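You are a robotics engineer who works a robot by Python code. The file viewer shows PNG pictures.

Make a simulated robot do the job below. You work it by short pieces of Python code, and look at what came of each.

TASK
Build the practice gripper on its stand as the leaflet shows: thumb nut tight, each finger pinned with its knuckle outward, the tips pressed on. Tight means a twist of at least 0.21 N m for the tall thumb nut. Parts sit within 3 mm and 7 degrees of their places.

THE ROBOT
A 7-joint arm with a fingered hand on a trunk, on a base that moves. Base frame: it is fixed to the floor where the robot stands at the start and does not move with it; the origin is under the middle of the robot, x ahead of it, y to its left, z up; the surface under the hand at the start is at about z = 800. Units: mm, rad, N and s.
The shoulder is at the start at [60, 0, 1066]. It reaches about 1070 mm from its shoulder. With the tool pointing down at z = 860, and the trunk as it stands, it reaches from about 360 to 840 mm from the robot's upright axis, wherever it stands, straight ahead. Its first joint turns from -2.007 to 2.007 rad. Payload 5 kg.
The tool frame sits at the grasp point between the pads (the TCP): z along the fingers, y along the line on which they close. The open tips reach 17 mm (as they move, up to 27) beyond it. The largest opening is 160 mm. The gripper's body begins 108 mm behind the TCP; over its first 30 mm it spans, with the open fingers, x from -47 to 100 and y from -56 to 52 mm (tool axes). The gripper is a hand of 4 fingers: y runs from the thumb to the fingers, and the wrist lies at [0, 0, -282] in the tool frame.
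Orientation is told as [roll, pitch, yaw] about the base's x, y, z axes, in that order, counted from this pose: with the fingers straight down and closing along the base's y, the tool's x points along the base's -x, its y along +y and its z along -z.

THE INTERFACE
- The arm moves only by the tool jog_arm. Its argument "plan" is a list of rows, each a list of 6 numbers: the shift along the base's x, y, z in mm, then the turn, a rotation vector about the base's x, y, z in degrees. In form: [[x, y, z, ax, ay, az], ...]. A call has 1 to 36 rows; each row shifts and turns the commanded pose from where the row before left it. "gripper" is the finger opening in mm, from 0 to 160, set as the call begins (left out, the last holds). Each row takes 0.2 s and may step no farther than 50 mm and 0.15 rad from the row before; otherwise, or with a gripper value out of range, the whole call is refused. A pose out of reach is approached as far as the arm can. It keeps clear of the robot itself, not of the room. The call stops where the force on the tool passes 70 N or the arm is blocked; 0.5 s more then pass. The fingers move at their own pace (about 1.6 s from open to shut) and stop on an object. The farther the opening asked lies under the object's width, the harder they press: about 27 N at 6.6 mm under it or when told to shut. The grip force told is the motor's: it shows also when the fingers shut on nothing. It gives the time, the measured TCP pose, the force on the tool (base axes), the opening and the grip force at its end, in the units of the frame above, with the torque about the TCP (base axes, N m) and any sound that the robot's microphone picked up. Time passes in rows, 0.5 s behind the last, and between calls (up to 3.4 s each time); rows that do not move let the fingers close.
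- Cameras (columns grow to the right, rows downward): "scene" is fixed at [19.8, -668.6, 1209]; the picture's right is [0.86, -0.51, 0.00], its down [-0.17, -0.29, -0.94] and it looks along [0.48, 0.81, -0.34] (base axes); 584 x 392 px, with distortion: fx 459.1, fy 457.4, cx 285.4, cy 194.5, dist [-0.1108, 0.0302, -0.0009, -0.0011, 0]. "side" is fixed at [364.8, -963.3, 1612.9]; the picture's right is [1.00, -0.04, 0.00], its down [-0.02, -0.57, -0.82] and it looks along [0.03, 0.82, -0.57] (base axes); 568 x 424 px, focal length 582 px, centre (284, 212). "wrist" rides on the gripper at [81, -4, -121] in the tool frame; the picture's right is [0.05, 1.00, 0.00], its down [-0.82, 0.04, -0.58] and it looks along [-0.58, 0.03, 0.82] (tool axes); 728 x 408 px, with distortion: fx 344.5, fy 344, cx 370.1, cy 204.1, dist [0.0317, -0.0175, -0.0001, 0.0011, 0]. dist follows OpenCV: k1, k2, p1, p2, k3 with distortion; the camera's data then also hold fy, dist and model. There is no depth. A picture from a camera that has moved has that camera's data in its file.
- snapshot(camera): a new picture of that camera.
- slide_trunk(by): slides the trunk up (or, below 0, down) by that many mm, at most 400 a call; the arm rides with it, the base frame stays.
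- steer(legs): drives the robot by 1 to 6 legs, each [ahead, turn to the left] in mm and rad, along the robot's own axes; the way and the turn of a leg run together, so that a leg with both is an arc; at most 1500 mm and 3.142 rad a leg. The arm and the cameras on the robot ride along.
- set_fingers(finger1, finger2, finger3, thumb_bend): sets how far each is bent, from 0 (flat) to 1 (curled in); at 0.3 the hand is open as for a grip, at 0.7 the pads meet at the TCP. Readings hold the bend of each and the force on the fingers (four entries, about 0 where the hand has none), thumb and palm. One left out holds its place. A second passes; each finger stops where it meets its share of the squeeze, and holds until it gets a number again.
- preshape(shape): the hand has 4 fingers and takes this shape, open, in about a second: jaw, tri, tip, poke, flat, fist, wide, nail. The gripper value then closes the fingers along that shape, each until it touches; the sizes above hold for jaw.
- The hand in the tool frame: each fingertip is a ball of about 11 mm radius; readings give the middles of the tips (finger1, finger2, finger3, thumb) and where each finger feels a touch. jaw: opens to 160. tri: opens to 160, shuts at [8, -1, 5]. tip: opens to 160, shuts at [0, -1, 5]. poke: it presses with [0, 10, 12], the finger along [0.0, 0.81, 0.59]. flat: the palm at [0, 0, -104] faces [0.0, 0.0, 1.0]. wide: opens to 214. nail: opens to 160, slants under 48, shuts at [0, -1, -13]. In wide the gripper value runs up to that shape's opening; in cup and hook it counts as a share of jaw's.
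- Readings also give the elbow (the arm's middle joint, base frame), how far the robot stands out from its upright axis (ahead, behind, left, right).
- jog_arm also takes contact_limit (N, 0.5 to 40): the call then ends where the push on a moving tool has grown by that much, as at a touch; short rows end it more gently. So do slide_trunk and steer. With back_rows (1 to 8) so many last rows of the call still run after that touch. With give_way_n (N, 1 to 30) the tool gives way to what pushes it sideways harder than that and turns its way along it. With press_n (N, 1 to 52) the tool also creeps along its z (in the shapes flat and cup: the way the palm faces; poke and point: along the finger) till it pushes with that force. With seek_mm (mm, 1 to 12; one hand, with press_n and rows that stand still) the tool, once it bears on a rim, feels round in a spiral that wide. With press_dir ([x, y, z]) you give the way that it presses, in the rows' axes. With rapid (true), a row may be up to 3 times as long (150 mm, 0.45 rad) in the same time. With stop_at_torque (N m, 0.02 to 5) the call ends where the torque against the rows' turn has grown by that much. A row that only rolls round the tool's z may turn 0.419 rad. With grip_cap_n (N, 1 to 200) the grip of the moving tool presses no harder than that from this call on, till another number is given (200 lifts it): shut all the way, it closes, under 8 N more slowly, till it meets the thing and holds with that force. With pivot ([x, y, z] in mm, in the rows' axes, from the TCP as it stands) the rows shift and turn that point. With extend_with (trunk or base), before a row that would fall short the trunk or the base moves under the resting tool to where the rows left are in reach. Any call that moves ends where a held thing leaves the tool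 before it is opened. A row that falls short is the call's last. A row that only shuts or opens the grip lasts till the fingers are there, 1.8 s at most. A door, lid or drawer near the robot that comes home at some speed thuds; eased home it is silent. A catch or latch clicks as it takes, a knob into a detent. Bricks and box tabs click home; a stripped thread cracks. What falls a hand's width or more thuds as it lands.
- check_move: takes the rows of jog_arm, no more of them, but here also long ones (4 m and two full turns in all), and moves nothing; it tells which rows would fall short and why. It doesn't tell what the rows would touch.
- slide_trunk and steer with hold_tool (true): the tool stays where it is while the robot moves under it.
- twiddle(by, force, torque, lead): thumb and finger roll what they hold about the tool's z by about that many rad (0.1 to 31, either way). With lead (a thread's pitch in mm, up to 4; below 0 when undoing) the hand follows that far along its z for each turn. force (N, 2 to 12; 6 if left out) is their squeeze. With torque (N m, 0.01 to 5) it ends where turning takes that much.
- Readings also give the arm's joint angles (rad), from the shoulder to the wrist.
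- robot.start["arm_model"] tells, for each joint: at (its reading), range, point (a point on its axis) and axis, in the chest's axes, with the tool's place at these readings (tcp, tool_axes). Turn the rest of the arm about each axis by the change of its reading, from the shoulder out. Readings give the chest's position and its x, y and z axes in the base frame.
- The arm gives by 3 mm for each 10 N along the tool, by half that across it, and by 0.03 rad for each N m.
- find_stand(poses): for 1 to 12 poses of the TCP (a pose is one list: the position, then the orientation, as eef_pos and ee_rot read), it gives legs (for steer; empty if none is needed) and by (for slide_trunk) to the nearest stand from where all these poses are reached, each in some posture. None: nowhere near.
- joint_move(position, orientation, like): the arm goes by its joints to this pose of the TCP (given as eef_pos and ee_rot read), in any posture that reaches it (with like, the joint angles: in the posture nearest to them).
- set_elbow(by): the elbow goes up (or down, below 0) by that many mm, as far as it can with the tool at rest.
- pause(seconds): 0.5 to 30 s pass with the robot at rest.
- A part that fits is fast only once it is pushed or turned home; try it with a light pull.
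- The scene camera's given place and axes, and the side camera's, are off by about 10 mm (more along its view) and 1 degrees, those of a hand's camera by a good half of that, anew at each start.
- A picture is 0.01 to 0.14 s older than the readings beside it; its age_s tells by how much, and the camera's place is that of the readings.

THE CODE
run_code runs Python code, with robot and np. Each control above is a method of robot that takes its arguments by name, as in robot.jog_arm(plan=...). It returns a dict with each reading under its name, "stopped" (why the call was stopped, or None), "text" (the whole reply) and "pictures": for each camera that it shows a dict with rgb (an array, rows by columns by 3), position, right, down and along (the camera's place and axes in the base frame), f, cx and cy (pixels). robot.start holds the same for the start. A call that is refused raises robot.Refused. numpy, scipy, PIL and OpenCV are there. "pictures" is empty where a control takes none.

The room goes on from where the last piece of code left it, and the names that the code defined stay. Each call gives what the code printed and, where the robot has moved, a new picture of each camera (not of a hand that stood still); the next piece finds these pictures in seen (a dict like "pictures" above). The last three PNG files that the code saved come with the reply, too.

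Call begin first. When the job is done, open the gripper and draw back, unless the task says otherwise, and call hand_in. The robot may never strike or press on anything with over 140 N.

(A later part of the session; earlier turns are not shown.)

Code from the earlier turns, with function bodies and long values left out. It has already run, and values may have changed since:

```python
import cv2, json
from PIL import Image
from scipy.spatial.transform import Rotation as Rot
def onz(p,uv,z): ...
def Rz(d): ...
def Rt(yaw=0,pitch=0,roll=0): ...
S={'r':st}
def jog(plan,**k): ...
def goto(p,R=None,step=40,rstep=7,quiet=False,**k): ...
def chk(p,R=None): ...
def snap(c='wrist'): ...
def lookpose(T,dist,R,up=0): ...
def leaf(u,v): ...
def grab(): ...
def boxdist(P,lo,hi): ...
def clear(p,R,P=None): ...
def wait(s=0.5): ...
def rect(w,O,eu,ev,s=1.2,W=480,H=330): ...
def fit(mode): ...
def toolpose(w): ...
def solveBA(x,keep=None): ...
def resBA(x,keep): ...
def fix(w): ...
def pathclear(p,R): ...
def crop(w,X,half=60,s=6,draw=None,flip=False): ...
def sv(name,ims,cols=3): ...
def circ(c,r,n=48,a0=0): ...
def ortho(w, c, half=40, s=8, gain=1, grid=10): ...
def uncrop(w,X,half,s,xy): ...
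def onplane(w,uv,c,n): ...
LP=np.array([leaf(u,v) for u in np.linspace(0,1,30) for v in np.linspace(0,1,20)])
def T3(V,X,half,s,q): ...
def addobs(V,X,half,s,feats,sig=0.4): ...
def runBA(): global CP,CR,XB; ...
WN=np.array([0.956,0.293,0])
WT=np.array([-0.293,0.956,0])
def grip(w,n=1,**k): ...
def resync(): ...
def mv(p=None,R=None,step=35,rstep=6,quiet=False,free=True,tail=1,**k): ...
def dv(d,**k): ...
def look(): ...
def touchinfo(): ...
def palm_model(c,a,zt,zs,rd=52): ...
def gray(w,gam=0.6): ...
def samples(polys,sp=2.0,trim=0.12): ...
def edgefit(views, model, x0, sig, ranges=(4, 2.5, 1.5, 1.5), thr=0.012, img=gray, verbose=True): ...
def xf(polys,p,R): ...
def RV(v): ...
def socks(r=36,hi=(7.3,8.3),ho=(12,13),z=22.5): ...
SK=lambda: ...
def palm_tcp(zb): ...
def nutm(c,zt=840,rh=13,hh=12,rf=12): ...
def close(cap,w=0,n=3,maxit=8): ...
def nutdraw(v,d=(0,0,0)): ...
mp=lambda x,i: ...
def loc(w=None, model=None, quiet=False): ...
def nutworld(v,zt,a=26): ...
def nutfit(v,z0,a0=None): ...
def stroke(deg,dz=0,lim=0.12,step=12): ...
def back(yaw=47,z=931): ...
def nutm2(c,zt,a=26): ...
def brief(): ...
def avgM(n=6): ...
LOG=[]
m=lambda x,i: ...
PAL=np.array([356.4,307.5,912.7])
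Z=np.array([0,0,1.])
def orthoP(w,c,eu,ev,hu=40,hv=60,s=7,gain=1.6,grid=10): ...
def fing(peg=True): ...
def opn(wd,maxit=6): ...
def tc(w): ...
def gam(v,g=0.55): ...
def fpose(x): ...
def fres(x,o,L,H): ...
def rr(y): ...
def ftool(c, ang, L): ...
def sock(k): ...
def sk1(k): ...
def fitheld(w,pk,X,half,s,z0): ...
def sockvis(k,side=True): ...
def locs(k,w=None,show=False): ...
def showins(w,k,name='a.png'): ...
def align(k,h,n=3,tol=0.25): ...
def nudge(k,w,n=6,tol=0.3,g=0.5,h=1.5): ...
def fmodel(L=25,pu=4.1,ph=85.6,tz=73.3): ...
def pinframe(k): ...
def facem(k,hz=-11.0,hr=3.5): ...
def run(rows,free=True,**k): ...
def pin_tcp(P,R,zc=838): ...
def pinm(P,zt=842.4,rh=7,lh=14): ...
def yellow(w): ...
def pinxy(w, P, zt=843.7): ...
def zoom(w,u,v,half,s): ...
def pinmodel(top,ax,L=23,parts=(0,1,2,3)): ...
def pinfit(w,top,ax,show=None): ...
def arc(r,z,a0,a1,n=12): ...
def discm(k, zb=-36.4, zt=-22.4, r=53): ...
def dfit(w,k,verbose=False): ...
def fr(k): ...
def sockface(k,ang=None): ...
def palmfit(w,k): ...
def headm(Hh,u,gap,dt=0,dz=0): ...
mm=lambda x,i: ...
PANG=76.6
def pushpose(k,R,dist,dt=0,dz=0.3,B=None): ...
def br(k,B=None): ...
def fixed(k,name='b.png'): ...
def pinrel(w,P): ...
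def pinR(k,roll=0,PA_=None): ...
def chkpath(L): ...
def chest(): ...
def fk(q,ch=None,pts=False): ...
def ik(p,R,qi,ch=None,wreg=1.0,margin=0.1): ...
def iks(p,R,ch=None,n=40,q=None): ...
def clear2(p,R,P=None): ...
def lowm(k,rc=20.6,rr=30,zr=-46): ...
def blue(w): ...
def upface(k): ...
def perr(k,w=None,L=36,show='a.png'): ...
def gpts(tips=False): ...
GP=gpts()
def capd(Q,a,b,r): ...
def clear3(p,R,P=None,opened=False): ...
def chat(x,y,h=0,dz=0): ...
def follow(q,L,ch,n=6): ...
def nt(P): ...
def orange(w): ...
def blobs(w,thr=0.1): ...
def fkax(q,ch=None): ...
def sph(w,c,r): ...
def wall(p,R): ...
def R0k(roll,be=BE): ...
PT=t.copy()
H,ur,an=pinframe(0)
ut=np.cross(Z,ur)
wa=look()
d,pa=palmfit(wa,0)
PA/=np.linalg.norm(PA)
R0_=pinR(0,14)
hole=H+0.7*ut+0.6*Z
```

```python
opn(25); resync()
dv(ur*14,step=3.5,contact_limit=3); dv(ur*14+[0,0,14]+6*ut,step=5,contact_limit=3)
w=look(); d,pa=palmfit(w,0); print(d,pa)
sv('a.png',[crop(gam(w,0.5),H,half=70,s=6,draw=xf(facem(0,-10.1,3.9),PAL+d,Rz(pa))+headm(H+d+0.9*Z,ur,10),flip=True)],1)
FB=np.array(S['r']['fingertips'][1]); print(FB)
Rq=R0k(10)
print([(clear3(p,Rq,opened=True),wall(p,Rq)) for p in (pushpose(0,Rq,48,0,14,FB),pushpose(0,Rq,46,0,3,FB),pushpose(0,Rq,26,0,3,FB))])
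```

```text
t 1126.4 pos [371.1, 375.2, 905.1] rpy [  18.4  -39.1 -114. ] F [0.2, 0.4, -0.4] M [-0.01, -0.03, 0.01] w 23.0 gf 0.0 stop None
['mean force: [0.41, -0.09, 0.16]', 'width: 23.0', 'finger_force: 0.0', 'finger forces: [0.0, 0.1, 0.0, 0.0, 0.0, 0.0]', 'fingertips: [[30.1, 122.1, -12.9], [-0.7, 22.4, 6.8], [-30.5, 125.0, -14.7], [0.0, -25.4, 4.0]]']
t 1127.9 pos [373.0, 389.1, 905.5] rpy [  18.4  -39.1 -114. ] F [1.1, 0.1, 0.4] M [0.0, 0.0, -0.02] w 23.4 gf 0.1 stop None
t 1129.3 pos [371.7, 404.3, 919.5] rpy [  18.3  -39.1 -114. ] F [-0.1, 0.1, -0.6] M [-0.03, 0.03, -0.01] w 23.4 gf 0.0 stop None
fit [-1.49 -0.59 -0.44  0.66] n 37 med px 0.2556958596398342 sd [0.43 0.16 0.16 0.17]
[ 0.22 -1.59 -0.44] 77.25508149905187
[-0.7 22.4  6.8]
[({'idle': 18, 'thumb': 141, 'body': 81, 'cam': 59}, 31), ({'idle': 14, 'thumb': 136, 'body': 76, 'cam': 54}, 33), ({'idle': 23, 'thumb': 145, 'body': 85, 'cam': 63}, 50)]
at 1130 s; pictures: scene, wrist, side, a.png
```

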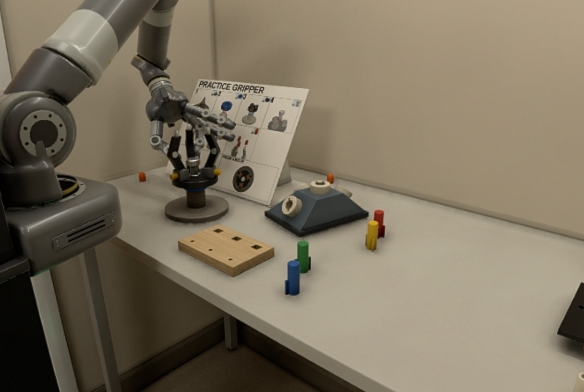

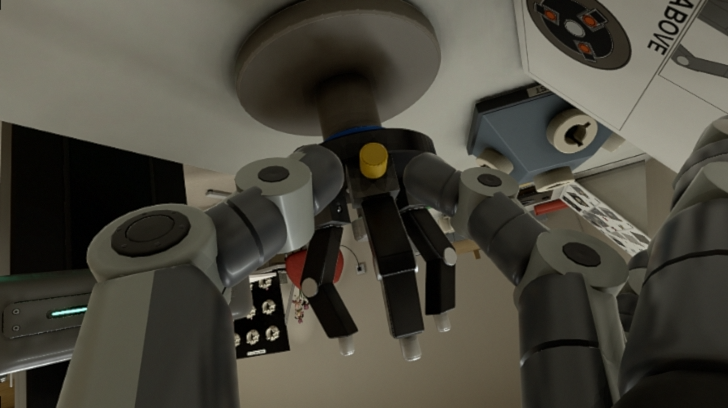

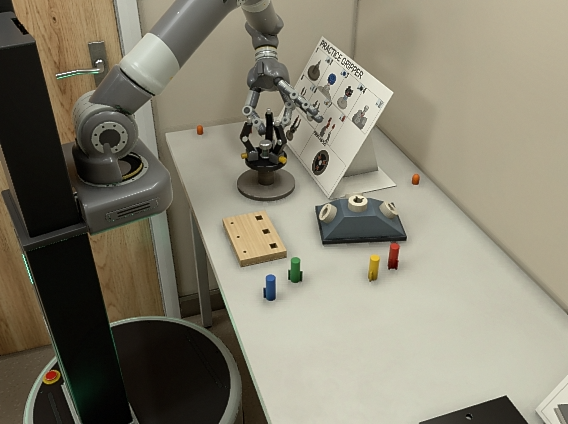

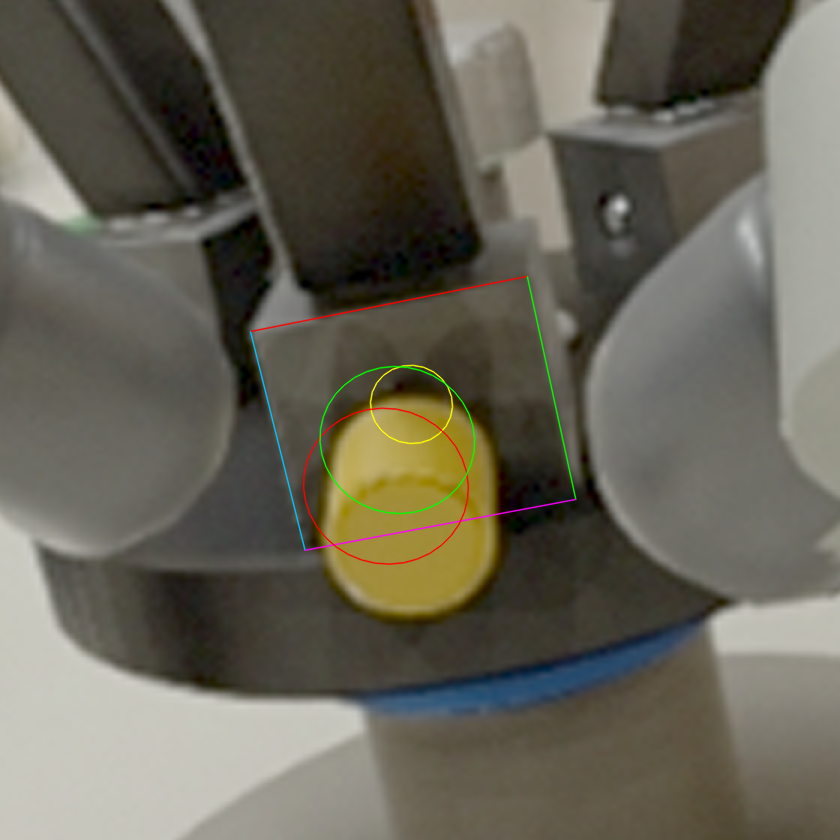

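```python
mv(pushpose(0,Rq,50,1.5,16,FB),Rq,step=6,rstep=2,contact_limit=3)
mv(pushpose(0,Rq,47,1.5,2,FB),Rq,step=4,tail=2,contact_limit=3); br(0,FB)
w=look(); sv('a.png',[crop(gam(w,0.5),H,half=70,s=6,draw=xf(facem(0,-10.1,3.9),PAL,Rz(PANG))+headm(H+0.9*Z,ur,10,1,-4),flip=True)],1)
for i in range(9):
    r=run([list(-ur*1.0)+[0,0,0]]*3,contact_limit=3,free=False); br(0,FB)
    if r['stopped']: break
wait(0.5); br(0,FB)
```

```text
t 1131.0 pos [356.6, 412.8, 917.9] rpy [  13.   -38.9 -111.3] F [0.5, -0.7, -0.3] M [-0.05, -0.02, 0.01] w 23.4 gf 0.1 stop None
t 1132.3 pos [357.4, 411.7, 904.8] rpy [  12.9  -38.9 -111.3] F [-0.1, 0.2, -0.4] M [0.01, -0.02, -0.01] w 23.4 gf 0.0 stop None
ball [48.5  0.3  2.3] F(rad,tan,z) [-0.3  0.4 -0.3]  [0.0, 0.1, 0.0, 0.0, 0.1, 0.0] 
ball [44.7  1.2  1.8] F(rad,tan,z) [-0.8 -0.1 -0.7]  [0.0, 0.0, 0.0, 0.0, 0.0, 0.0] 
ball [40.2  1.3  2.4] F(rad,tan,z) [-0.1 -0.  -0.3]  [0.0, 0.1, 0.0, 0.0, 0.0, 0.1] 
ball [37.8  2.2  3.8] F(rad,tan,z) [ 0.   0.7 -0.9]  [0.0, 0.0, 0.0, 0.0, 0.0, 0.0] 
ball [35.1  1.6  1.1] F(rad,tan,z) [-0.2 -0.   1.2]  [0.0, 0.1, 0.0, 0.0, 0.1, 0.1] 
ball [32.7  1.4  1.3] F(rad,tan,z) [-0.3 -0.6 -0.2]  [0.1, 0.0, 0.0, 0.1, 0.1, 0.0] 
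ball [29.   0.3  1.7] F(rad,tan,z) [ 1.   0.  -0.2]  [0.0, 0.1, 0.0, 0.1, 0.0, 0.0] 
ball [26.  -0.6  2.8] F(rad,tan,z) [0.8 0.1 0.9]  [0.0, 0.4, 0.0, 0.0, 0.1, 0.0] [None, [-5.5, 21.8, 18.9], None, None]
ball [26.3 -0.   0.6] F(rad,tan,z) [ 1.7  0.4 -0.2] stopped in row 3: the force on [0.1, 1.0, 0.0, 0.1, 0.0, 0.0] [None, [-5.9, 20.8, 19.7], None, None]
ball [26.3 -0.1  0.5] F(rad,tan,z) [0.8 0.1 0.5]  [0.0, 0.7, 0.1, 0.0, 0.0, 0.0] [None, [-6.0, 21.7, 19.4], None, None]
at 1141 s; pictures: scene, wrist, side, a.png
```

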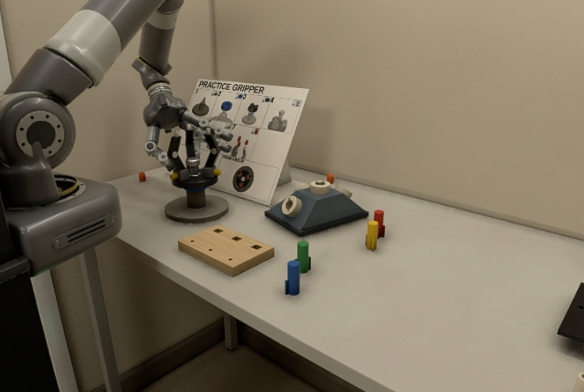

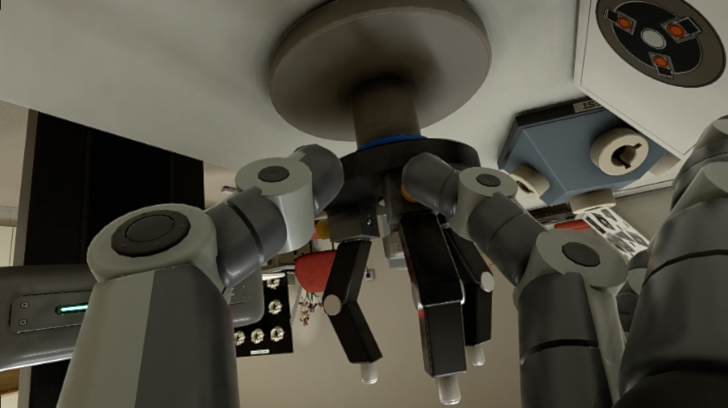

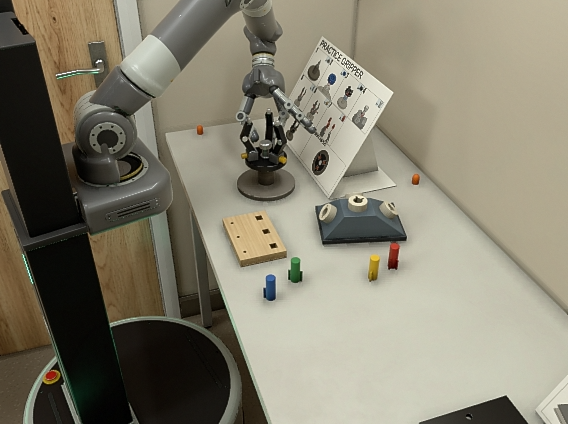

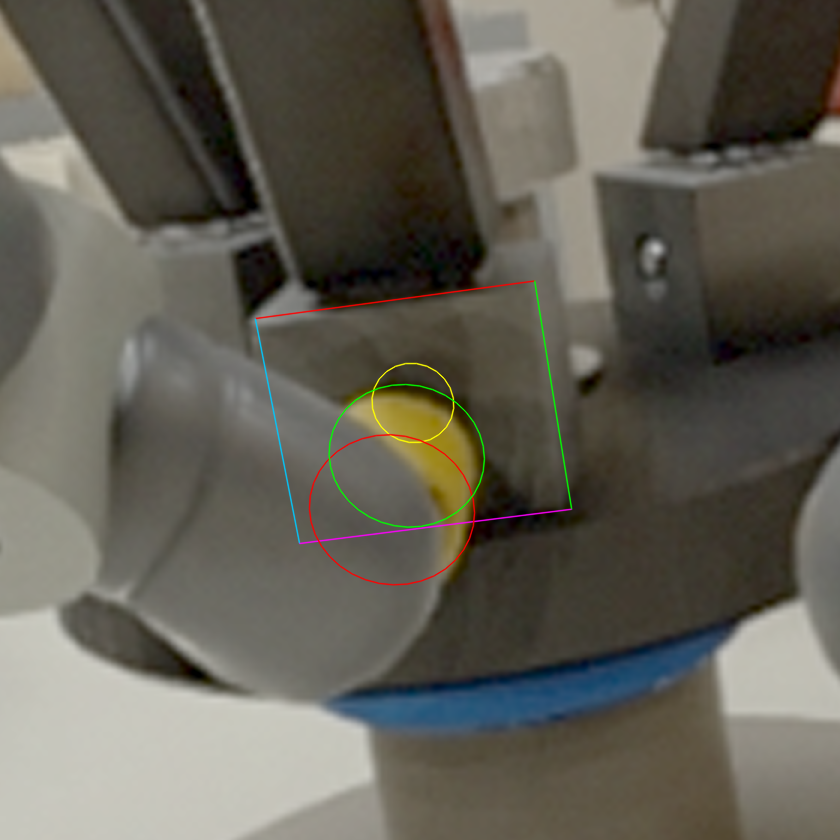

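```python
dv(ur*12,step=4,quiet=True)
mv(H+ur*50+[0,0,30]+12*ut,Rq,step=8,tail=2,contact_limit=3)
w=look(); d,pa=palmfit(w,0); print(d,pa); wN1=w
i1=crop(gam(w,0.5),H,half=60,s=7,draw=xf(facem(0,-10.1,3.9),PAL+d,Rz(pa))+headm(H+d+0.9*Z,ur,0),flip=True)
mv(H+ur*50+[0,0,75]+45*ut,R0k(0),step=8,rstep=2,tail=2,contact_limit=3)
w=look(); d,pa=palmfit(w,0); print(d,pa); wN2=w
i2=crop(gam(w,0.5),H,half=60,s=7,draw=xf(facem(0,-10.1,3.9),PAL+d,Rz(pa))+headm(H+d+0.9*Z,ur,0),flip=True)
sv('a.png',[i1,i2],2)
```

```text
t 1143.8 pos [369.1, 405.3, 932.7] rpy [  12.9  -39.4 -111.7] F [0.0, 0.4, 1.0] M [-0.02, -0.02, -0.01] w 24.0 gf 0.1 stop None
fit [-0.01 -0.95 -0.38  0.04] n 46 med px 0.18141489476230394 sd [0.28 0.09 0.15 0.14]
[ 0.93 -0.23 -0.38] 76.63879551978567
t 1147.1 pos [333.4, 413.6, 977.6] rpy [   0.1  -40.1 -103.4] F [-0.2, -0.8, -0.8] M [0.05, -0.03, 0.0] w 24.0 gf 0.0 stop None
fit [1.09 0.15 0.11 0.26] n 50 med px 0.3335663598797663 sd [0.39 0.17 0.31 0.15]
[0.11 1.09 0.11] 76.85853659080827
at 1148 s; pictures: scene, wrist, side, a.png
```

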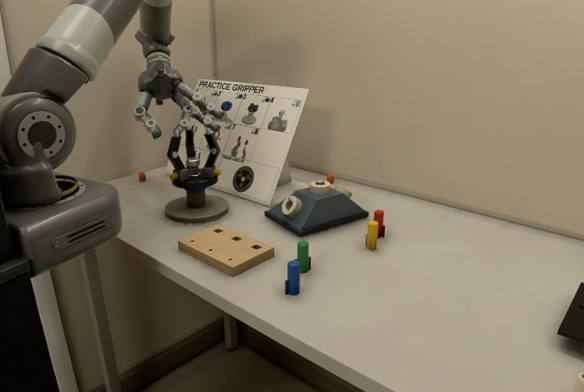

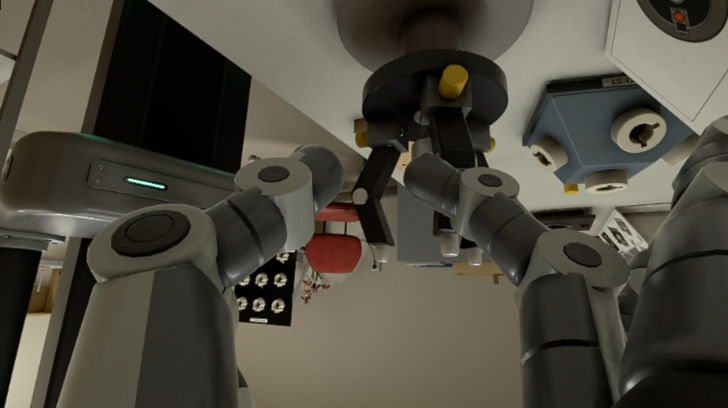

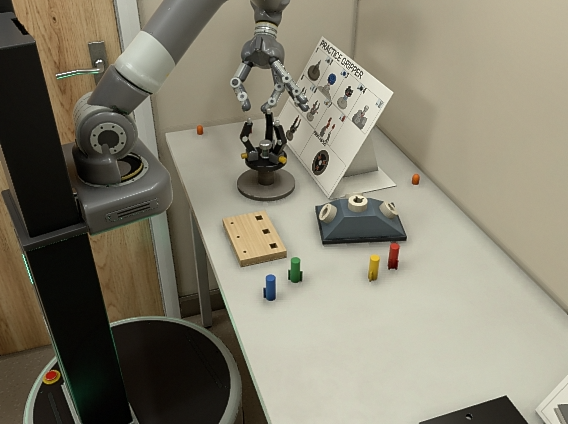

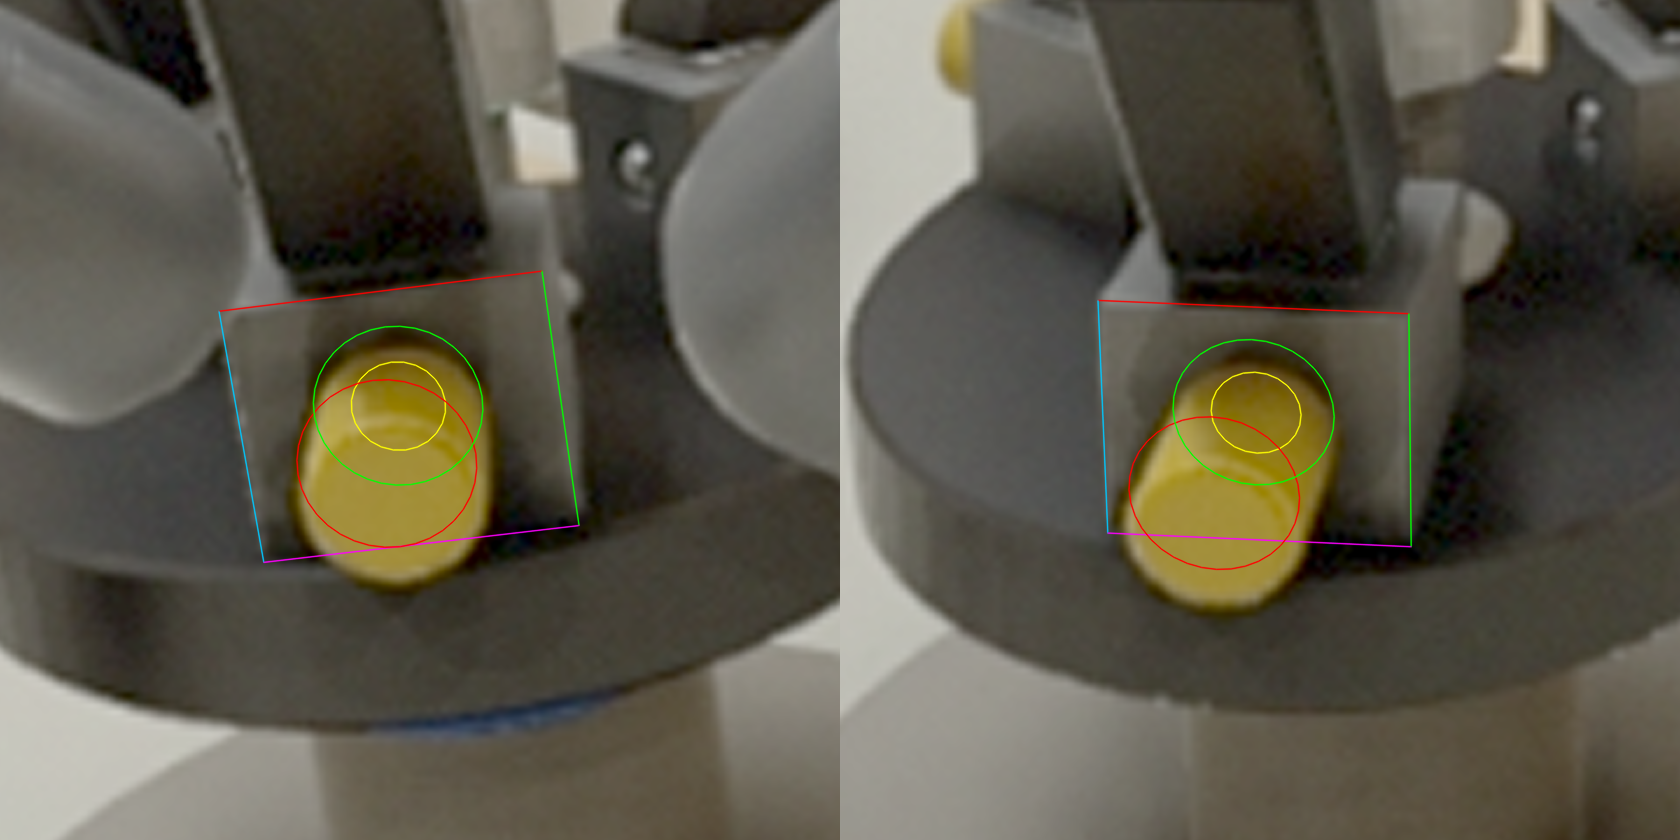

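```python
Rv=Rt(-13.4,-45); pv=H+ur*8+ut*105+[0,0,-8]
L=[(np.array([310,425,1030.]),Rt(-90,-25)),(np.array([270,410,1000.]),Rt(-45,-35)),(pv+[0,0,50],Rv),(pv,Rv)]
print([(clear3(p,R,opened=True),wall(p,R),min(clear3(p,R,GP,True).values())) for p,R in L])
r=chkpath(L)
if 'every row is in reach' in r['text']:
    for p,R in L[:3]: mv(p,R,step=20,rstep=5,quiet=True)
    mv(*L[3],step=10,contact_limit=4); opn(50)
    w=look(); wV=w
    sv('a.png',[crop(gam(w,0.5),H,half=30,s=14,draw=xf(facem(0,-10.1,3.9),PAL,Rz(PANG))+headm(H+0.9*Z,ur,0),flip=True),crop(gam(w,0.5),H,half=30,s=14,flip=True)],2)
```

```text
[({'idle': 99, 'thumb': 243, 'body': 193, 'cam': 191}, 65, 79), ({'idle': 145, 'thumb': 267, 'body': 269, 'cam': 292}, 39, 89), ({'idle': 165, 'thumb': 238, 'body': 284, 'cam': 309}, 102, 46), ({'idle': 139, 'thumb': 214, 'body': 259, 'cam': 285}, 102, 43)]
8 every row is in reach
fingertips at the last pose, as now bent (base frame): [[267.0, 512.0, 882.0], [277.0, 408.0, 890.0], [307.0, 506.0, 927.0], [264.0, 362.0, 892.0]]
t 1156.2 pos [266.9, 386.2, 895.5] rpy [ -0.1 -45.2 -13.8] F [0.1, -0.3, 0.0] M [0.03, 0.0, 0.0] w 24.0 gf 0.2 stop None
t 1157.5 pos [267.0, 386.2, 895.5] rpy [ -0.1 -45.2 -13.8] F [-0.4, -0.2, -0.1] M [0.03, -0.02, -0.03] w 48.7 gf 0.2 stop None
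['mean force: [-0.03, 0.02, 0.06]', 'width: 48.7', 'finger_force: 0.2', 'finger forces: [0.0, 0.1, 0.1, 0.1, 0.0, 0.1]', 'fingertips: [[29.8, 121.5, -12.1], [0.0, 35.1, 6.2], [-30.5, 125.0, -14.7], [-0.3, -37.8, 4.8]]']
at 1158 s; pictures: scene, wrist, side, a.png
```

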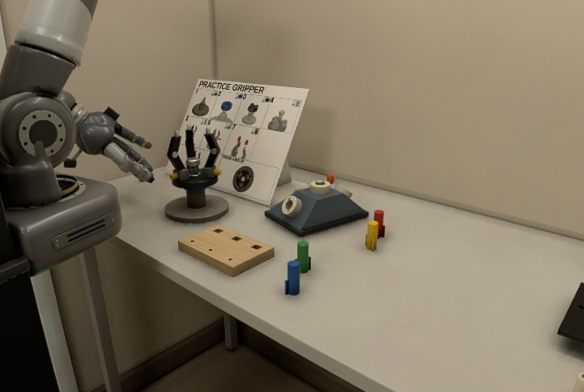

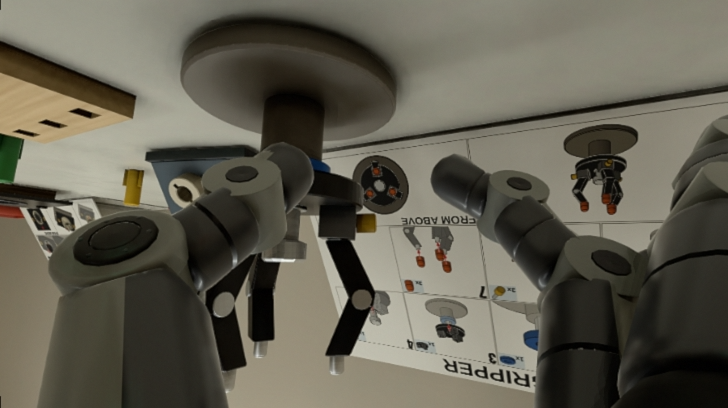

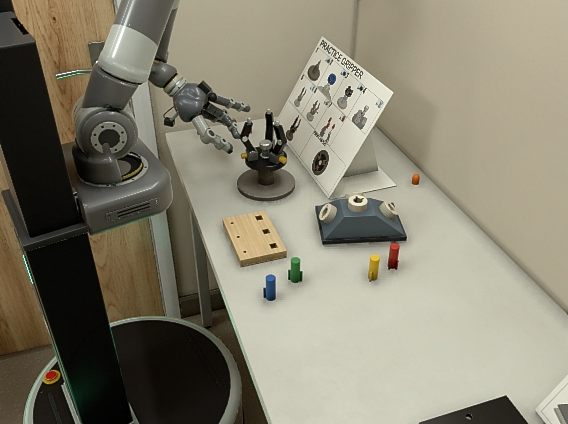

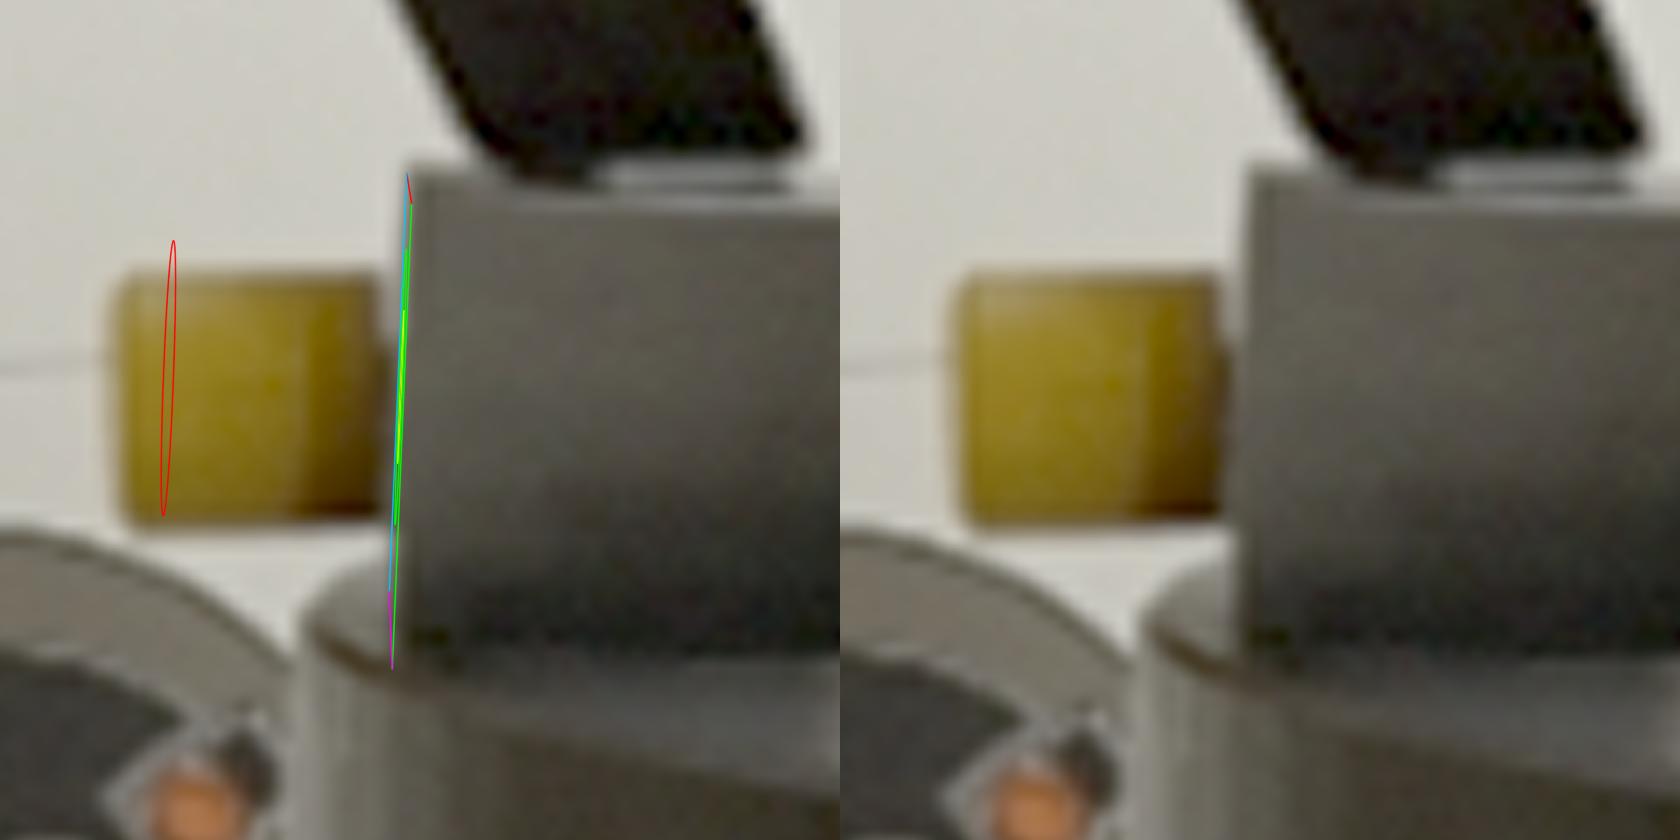

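```python
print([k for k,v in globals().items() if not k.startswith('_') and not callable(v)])
tA=np.array([308,604,813.]); tC=np.array([158,598,813.])
L=[(np.array([260,400,980.]),Rt(-10,-30)),(np.array([235,470,960.]),Rt(17,0))]
print([(clear3(p,R,opened=True),wall(p,R),min(clear3(p,R,GP,True).values())) for p,R in L])
```

```text
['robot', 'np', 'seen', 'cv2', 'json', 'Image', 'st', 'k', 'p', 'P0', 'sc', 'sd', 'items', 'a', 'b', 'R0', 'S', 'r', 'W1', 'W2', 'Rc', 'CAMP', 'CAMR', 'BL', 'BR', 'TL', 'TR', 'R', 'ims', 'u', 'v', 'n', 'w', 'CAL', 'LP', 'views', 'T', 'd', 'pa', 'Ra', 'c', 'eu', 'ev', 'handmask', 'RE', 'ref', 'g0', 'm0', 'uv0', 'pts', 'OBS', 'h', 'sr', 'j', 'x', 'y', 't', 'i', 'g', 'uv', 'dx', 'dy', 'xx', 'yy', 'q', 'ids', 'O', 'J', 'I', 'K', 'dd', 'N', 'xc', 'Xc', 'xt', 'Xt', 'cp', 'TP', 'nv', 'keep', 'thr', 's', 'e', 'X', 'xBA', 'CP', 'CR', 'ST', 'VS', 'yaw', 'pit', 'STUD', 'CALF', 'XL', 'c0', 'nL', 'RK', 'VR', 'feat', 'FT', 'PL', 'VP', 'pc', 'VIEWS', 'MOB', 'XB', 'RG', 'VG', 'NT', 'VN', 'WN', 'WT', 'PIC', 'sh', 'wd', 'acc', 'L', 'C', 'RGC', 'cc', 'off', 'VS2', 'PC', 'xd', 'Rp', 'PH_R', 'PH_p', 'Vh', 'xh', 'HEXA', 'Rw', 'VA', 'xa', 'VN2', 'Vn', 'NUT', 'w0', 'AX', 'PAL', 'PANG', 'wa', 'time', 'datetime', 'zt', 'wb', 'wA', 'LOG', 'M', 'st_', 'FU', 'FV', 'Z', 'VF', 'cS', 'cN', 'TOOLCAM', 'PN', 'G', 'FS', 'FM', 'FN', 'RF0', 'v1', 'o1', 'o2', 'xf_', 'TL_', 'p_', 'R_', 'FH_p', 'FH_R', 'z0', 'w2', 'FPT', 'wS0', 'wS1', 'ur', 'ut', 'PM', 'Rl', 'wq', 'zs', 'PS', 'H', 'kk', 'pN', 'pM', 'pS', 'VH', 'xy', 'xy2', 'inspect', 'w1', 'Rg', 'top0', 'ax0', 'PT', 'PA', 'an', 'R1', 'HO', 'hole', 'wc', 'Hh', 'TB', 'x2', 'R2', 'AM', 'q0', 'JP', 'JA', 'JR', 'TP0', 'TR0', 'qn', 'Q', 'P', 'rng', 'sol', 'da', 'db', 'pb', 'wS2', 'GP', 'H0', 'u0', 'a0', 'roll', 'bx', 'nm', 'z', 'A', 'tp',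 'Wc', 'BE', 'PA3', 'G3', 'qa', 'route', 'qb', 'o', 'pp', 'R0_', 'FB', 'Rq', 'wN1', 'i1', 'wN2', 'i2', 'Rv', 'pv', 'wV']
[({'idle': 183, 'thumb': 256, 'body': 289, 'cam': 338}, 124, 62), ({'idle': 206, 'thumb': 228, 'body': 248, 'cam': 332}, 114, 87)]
at 1158 s; pictures: none, as the robot has not moved
```

```python
print(len(LOG)); print(np.round(np.array(LOG[-25:],float),3) if len(LOG) else '')
L=[(np.array([255,400,970.]),Rt(-10,-30)),(np.array([235,480,940.]),Rt(17,0))]
print([(clear3(p,R,opened=True),wall(p,R),min(clear3(p,R,GP,True).values()), round(565-(p+R@[0,137,0])[:2]@WT[:2])) for p,R in L])
```

```text
0

[({'idle': 182, 'thumb': 255, 'body': 288, 'cam': 337}, 123, 63, 135), ({'idle': 194, 'thumb': 215, 'body': 235, 'cam': 320}, 104, 91, 38)]
at 1158 s; pictures: none, as the robot has not moved
```

```python
WN3=np.r_[WN[:2],0]; WT3=np.r_[WT[:2],0]
def NTp(n,t,z): return WN3*n+WT3*t+Z*z
L=[(np.array([245,400,980.]),Rt(-5,-30)),(NTp(345,380,1000),Rt(50,-10)),(NTp(345,400,960),Rt(112,-10)),(NTp(345,450,880),Rt(112,-15))]
print([(clear3(p,R,opened=True),wall(p,R),min(clear3(p,R,GP,True).values())) for p,R in L])
r=chkpath(L)
if 'every row is in reach' in r['text']:
    for p,R in L[:3]: mv(p,R,step=20,rstep=6,quiet=True)
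    wT1=look(); print(S['r']['joint angles'],S['r']['elbow'])
    mv(*L[3],step=12,contact_limit=4); opn(70)
    wT2=look()
    for w in (wT1,wT2): print([(b[0],b[1],nt(onz(w,b[0],813))) for b in blobs(w)])
    Image.fromarray(wT1['rgb']).save('a.png')
```

```text
[({'idle': 203, 'thumb': 266, 'body': 305, 'cam': 355}, 131, 69), ({'idle': 309, 'thumb': 246, 'body': 281, 'cam': 356}, 141, 95), ({'idle': 319, 'thumb': 198, 'body': 247, 'cam': 265}, 143, 88), ({'idle': 276, 'thumb': 157, 'body': 203, 'cam': 219}, 117, 97)]
9 every row is in reach
fingertips at the last pose, as now bent (base frame): [[97.0, 456.0, 884.0], [165.0, 520.0, 875.0], [73.0, 508.0, 903.0], [233.0, 547.0, 876.0]]
[0.862, 0.991, 1.829, 2.26, -1.375, 1.431, -1.998] [339.1, 61.7, 1289.7]
t 1169.6 pos [198.5, 530.4, 881.5] rpy [ -0.1 -14.6 111.8] F [-0.6, -0.2, 0.2] M [0.02, 0.03, -0.03] w 48.7 gf 0.1 stop None
t 1170.9 pos [198.5, 530.4, 881.6] rpy [ -0.1 -14.6 111.8] F [-0.5, 1.0, -0.2] M [0.02, -0.01, 0.01] w 68.8 gf 0.0 stop None
['mean force: [0.17, 0.04, -0.16]', 'width: 68.8', 'finger_force: 0.0', 'finger forces: [0.1, 0.0, 0.1, 0.0, 0.0, 0.0]', 'fingertips: [[29.8, 121.5, -12.1], [0.2, 45.4, 6.2], [-30.5, 125.0, -14.7], [-0.8, -46.8, 4.4]]']
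[(array([212.1, 128. ]), np.int32(581), array([308., 607., 472., 490.])), (array([365.9, 179.4]), np.int32(375), array([164., 604., 334., 530.]))]
[(array([150.8, 123.1]), np.int32(1483), array([307., 607., 471., 490.])), (array([374. , 190.7]), np.int32(779), array([163., 604., 333., 530.]))]
at 1171 s; pictures: scene, wrist, side, a.png
```

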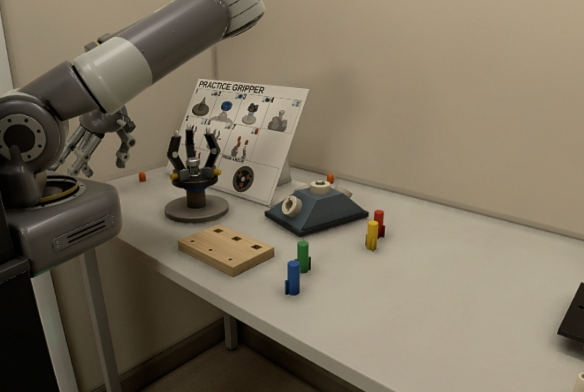

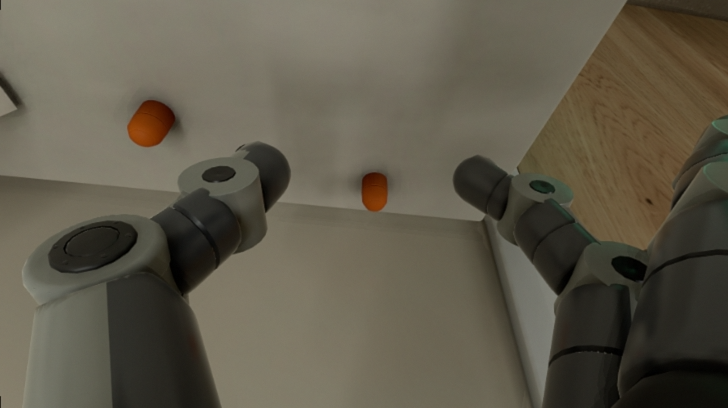

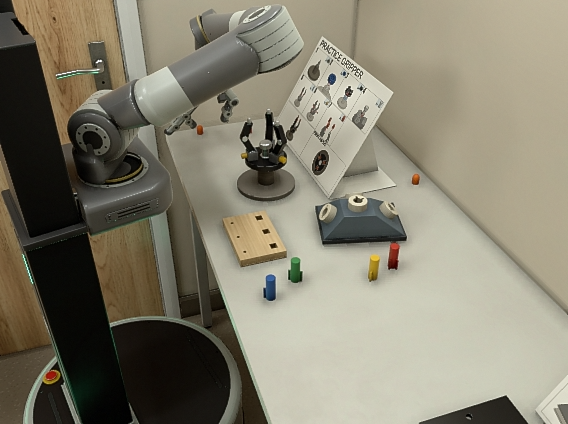

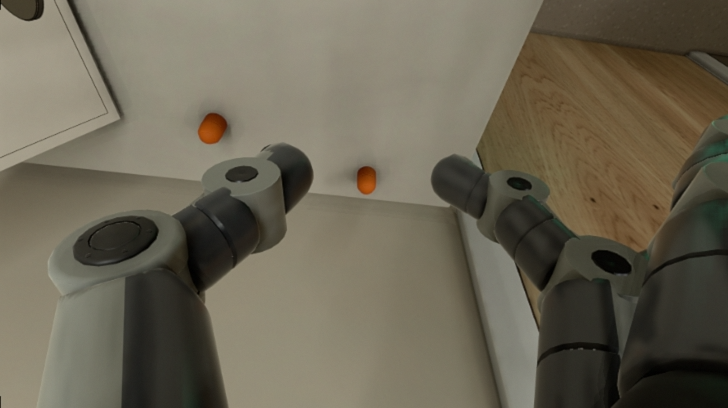

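```python
for nm,w,uv in [('N',wT2,(20,177)),('N',wT2,(130,188)),('N',wT2,(320,206)),('N',wT2,(470,220)),('N',wT1,(60,167)),('N',wT1,(330,196)),('N',wT1,(440,206)),('W',wT2,(620,10)),('W',wT2,(530,147)),('W',wT1,(520,50)),('leaf',wT1,(120,119)),('leaf',wT2,(18,109))]:
    print(nm,nt(onz(w,uv,802)))
def tipsil(cam,base,ax,r,hc,hd,n=14):
    # silhouette of a capsule-like tip seen from cam: sides, dome, near bottom arc
    ax=ax/np.linalg.norm(ax); v=cam-(base+ax*hc); vp=v-ax*(v@ax); D=np.linalg.norm(vp); f=vp/D; s=np.cross(ax,f)
    al=np.arccos(min(r/D,0.99)); out=[]
    for sg in(1,-1):
        e=f*np.cos(al)+sg*s*np.sin(al); out.append(np.array([base+r*e+ax*1.0,base+r*e+ax*hc]))
    a=np.linspace(-al*0.8,al*0.8,n); out.append(base+r*(np.outer(np.cos(a),f)+np.outer(np.sin(a),s)))
    # dome: ellipsoid silhouette
    Sx=np.eye(3)+(r/hd-1)*np.outer(ax,ax); vv=Sx@v; d=np.linalg.norm(vv); vv/=d; up=np.cross(vv,s); up*=np.sign(up@ax)
    a=np.linspace(-1.35,1.35,n); q=r*(vv*r/d+np.sqrt(1-(r/d)**2)*(np.outer(np.cos(a),up)+np.outer(np.sin(a),s)))
    out.append(base+ax*hc+q@np.linalg.inv(Sx).T)
    return out
def org2(w):
    f=w['rgb'].astype(np.float32); return cv2.GaussianBlur((f[...,0]-f[...,2])/255,(0,0),0.5)
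VT=[wT1,wT2]; ims=[]
for P in (np.array([307.5,607.]),np.array([163.5,604.])):
    mm=lambda x,i: tipsil(np.array(VT[i]['position']),np.array([x[0],x[1],x[5]]),Z,x[2],x[3],x[4])
    x=edgefit(VT,mm,np.r_[P,7.8,16,7.8,802],[3,3,1,3,2,1],img=org2,thr=0.02,ranges=(4,3,2,1.5))
    ims+=[crop(VT[i],np.r_[P,814],half=35,s=8,draw=mm(x,i),flip=True) for i in (0,1)]
sv('a.png',ims,2)
```

```text
N [400. 714. 591. 565.]
N [327. 692. 516. 566.]
N [190. 651. 372. 567.]
N [ 69. 614. 246. 567.]
N [440. 728. 634. 567.]
N [185. 652. 368. 569.]
N [ 69. 614. 246. 567.]
W [108. 450. 235. 399.]
W [ 83. 532. 235. 484.]
W [109. 447. 235. 395.]
leaf [384. 641. 555. 500.]
leaf [384. 641. 555. 500.]
fit [308.65 610.78   9.31  14.61  12.12 798.94] n 76 med px 0.17897186490823258 sd [0.14 0.4  0.05 0.52 0.66 0.44]
fit [162.7  605.31   9.03  14.74  11.54 802.06] n 76 med px 0.21487620110190556 sd [0.25 0.53 0.08 0.73 0.88 0.59]
at 1171 s; pictures: a.png
```

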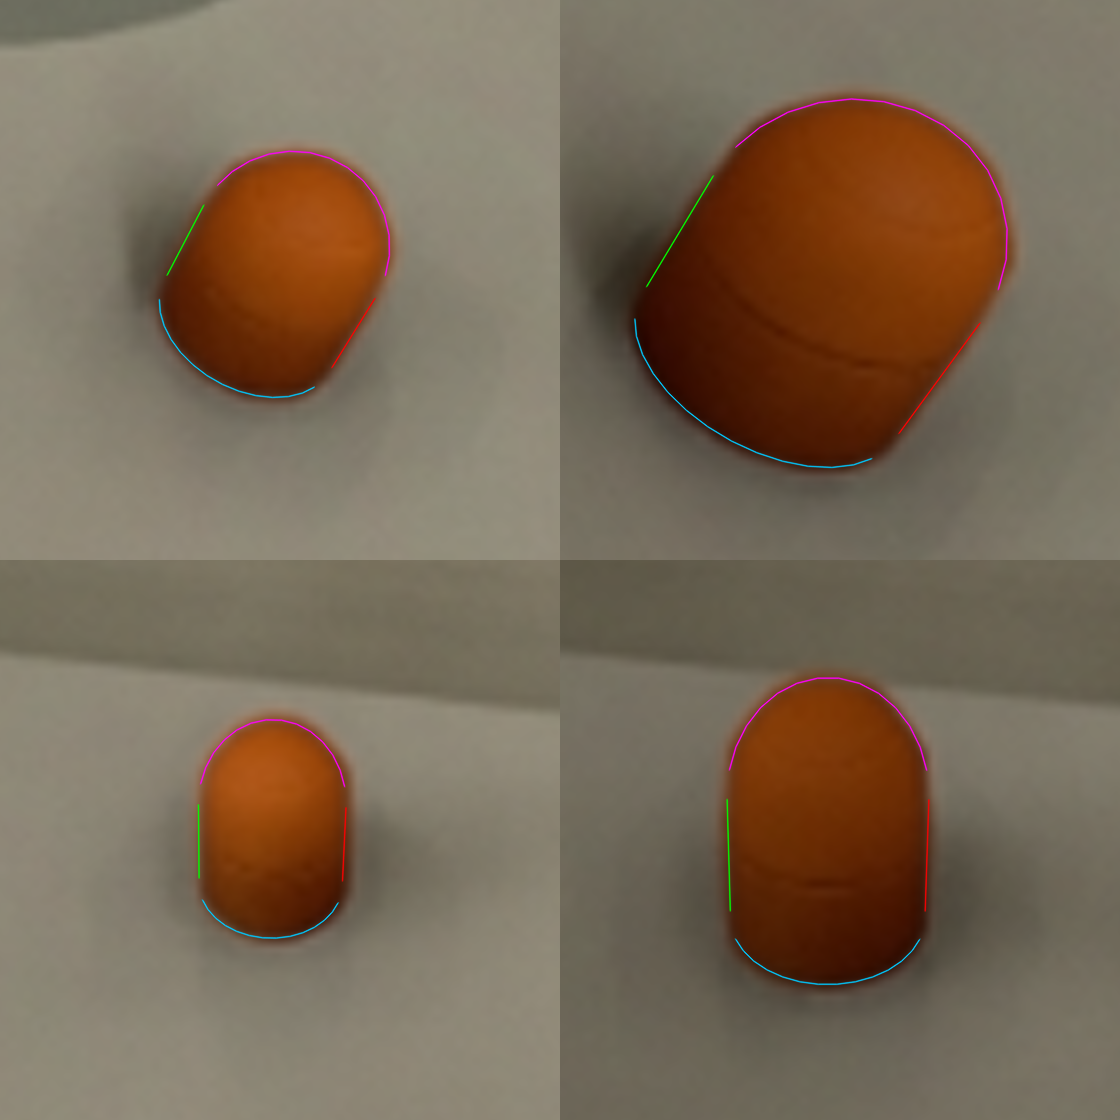

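```python
TR_,THC,THD=9.05,15.5,10.8
def Rtr(yaw,pitch,roll):
    R=Rt(yaw,pitch); f=Rz(yaw)@[1.,0,0]; return Rot.from_rotvec(f*np.radians(roll)).as_matrix()@R
Rc_=Rtr(120,-20,4.5); print((Rc_@[0,1,0]).round(3))
MID=np.array([0,-0.3,4.8])
SPH=[([-30,94.5,4.5],12),([30,94.5,4.5],12),([-30,125,-15],12),([30,125,-15],12),([-30,80,-52],20),([30,80,-52],20),([-30,35,-110],20),([30,35,-110],20),([0,-46,-20],20),([0,50,-17],17),([0,-72,-58],22),([-25,-30,-125],30),([-25,30,-125],30),([-62,0,-170],18),([0,0,-282],70),([85,-5,-125],22),([0,-30,4],13),([0,27,6],11)]
def sclear(p,R):
    P=np.array([p+R@np.array(c,float) for c,r in SPH]); r=np.array([r for c,r in SPH])
    dn=567-P@WT3-r; de=847-P@WN3-r; dz=P[:,2]-r-802; dl=np.array([np.linalg.norm(LP-q,axis=1).min() for q in P])-r
    return {'N':(int(dn.min()),int(dn.argmin())),'E':(int(de.min()),int(de.argmin())),'tab':(round(dz[:-2].min(),1),int(dz[:-2].argmin())),'leaf':(int(dl.min()),int(dl.argmin()))}
def tipfit(w,P,zb=802,verbose=True):
    mm=lambda x,i: tipsil(np.array(w['position']),np.array([x[0],x[1],zb]),Z,TR_,THC,THD)
    return edgefit([w],mm,np.array(P[:2],float),[3,3],img=org2,thr=0.02,ranges=(4,3,2,1.5),verbose=verbose)
tC=np.array([162.7,605.3]); tA=np.array([307.3,607.5])
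pg=np.r_[tC,820.3]-Rc_@MID; print(sclear(pg,Rc_))
opn(36)
mv(pg+[0,0,40]-WT3*25,Rc_,step=10,rstep=3,contact_limit=3)
mv(pg+[0,0,26],Rc_,step=6,tail=2,contact_limit=3)
w=look(); x=tipfit(w,tC); print(S['r']['joint angles'])
sv('a.png',[crop(gam(w,0.7),np.r_[tC,815],half=60,s=7,draw=tipsil(np.array(w['position']),np.r_[x,802],Z,TR_,THC,THD),flip=True)],1)
```

```text
[-0.86 -0.5   0.08]
{'N': (13, 8), 'E': (401, 14), 'tab': (np.float64(3.8), 1), 'leaf': (135, 10)}
t 1173.2 pos [198.5, 530.4, 881.6] rpy [ -0.1 -14.6 111.8] F [-0.7, 0.4, 0.0] M [0.0, 0.01, 0.0] w 36.8 gf 0.0 stop None
['mean force: [-0.03, 0.02, 0.17]', 'width: 36.8', 'finger_force: 0.0', 'finger forces: [0.0, 0.0, 0.1, 0.1, 0.1, 0.0]', 'fingertips: [[30.9, 124.7, -15.0], [0.2, 28.2, 5.9], [-30.5, 125.0, -14.7], [-0.7, -30.6, 3.7]]']
t 1176.1 pos [171.4, 579.3, 864.7] rpy [  4.6 -19.7 118.5] F [0.2, -0.8, -1.3] M [0.0, 0.0, -0.02] w 36.8 gf 0.1 stop None
t 1177.8 pos [164.0, 604.1, 850.4] rpy [  4.6 -19.7 118.5] F [0.5, -1.0, 0.2] M [0.06, -0.04, 0.01] w 36.8 gf 0.1 stop None
fit [161.69 605.48] n 30 med px 0.400445039718504 sd [0.1 0.1]
[0.494, 1.22, 1.494, 2.121, -1.534, 1.152, -1.899]
at 1178 s; pictures: scene, wrist, side, a.png
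```

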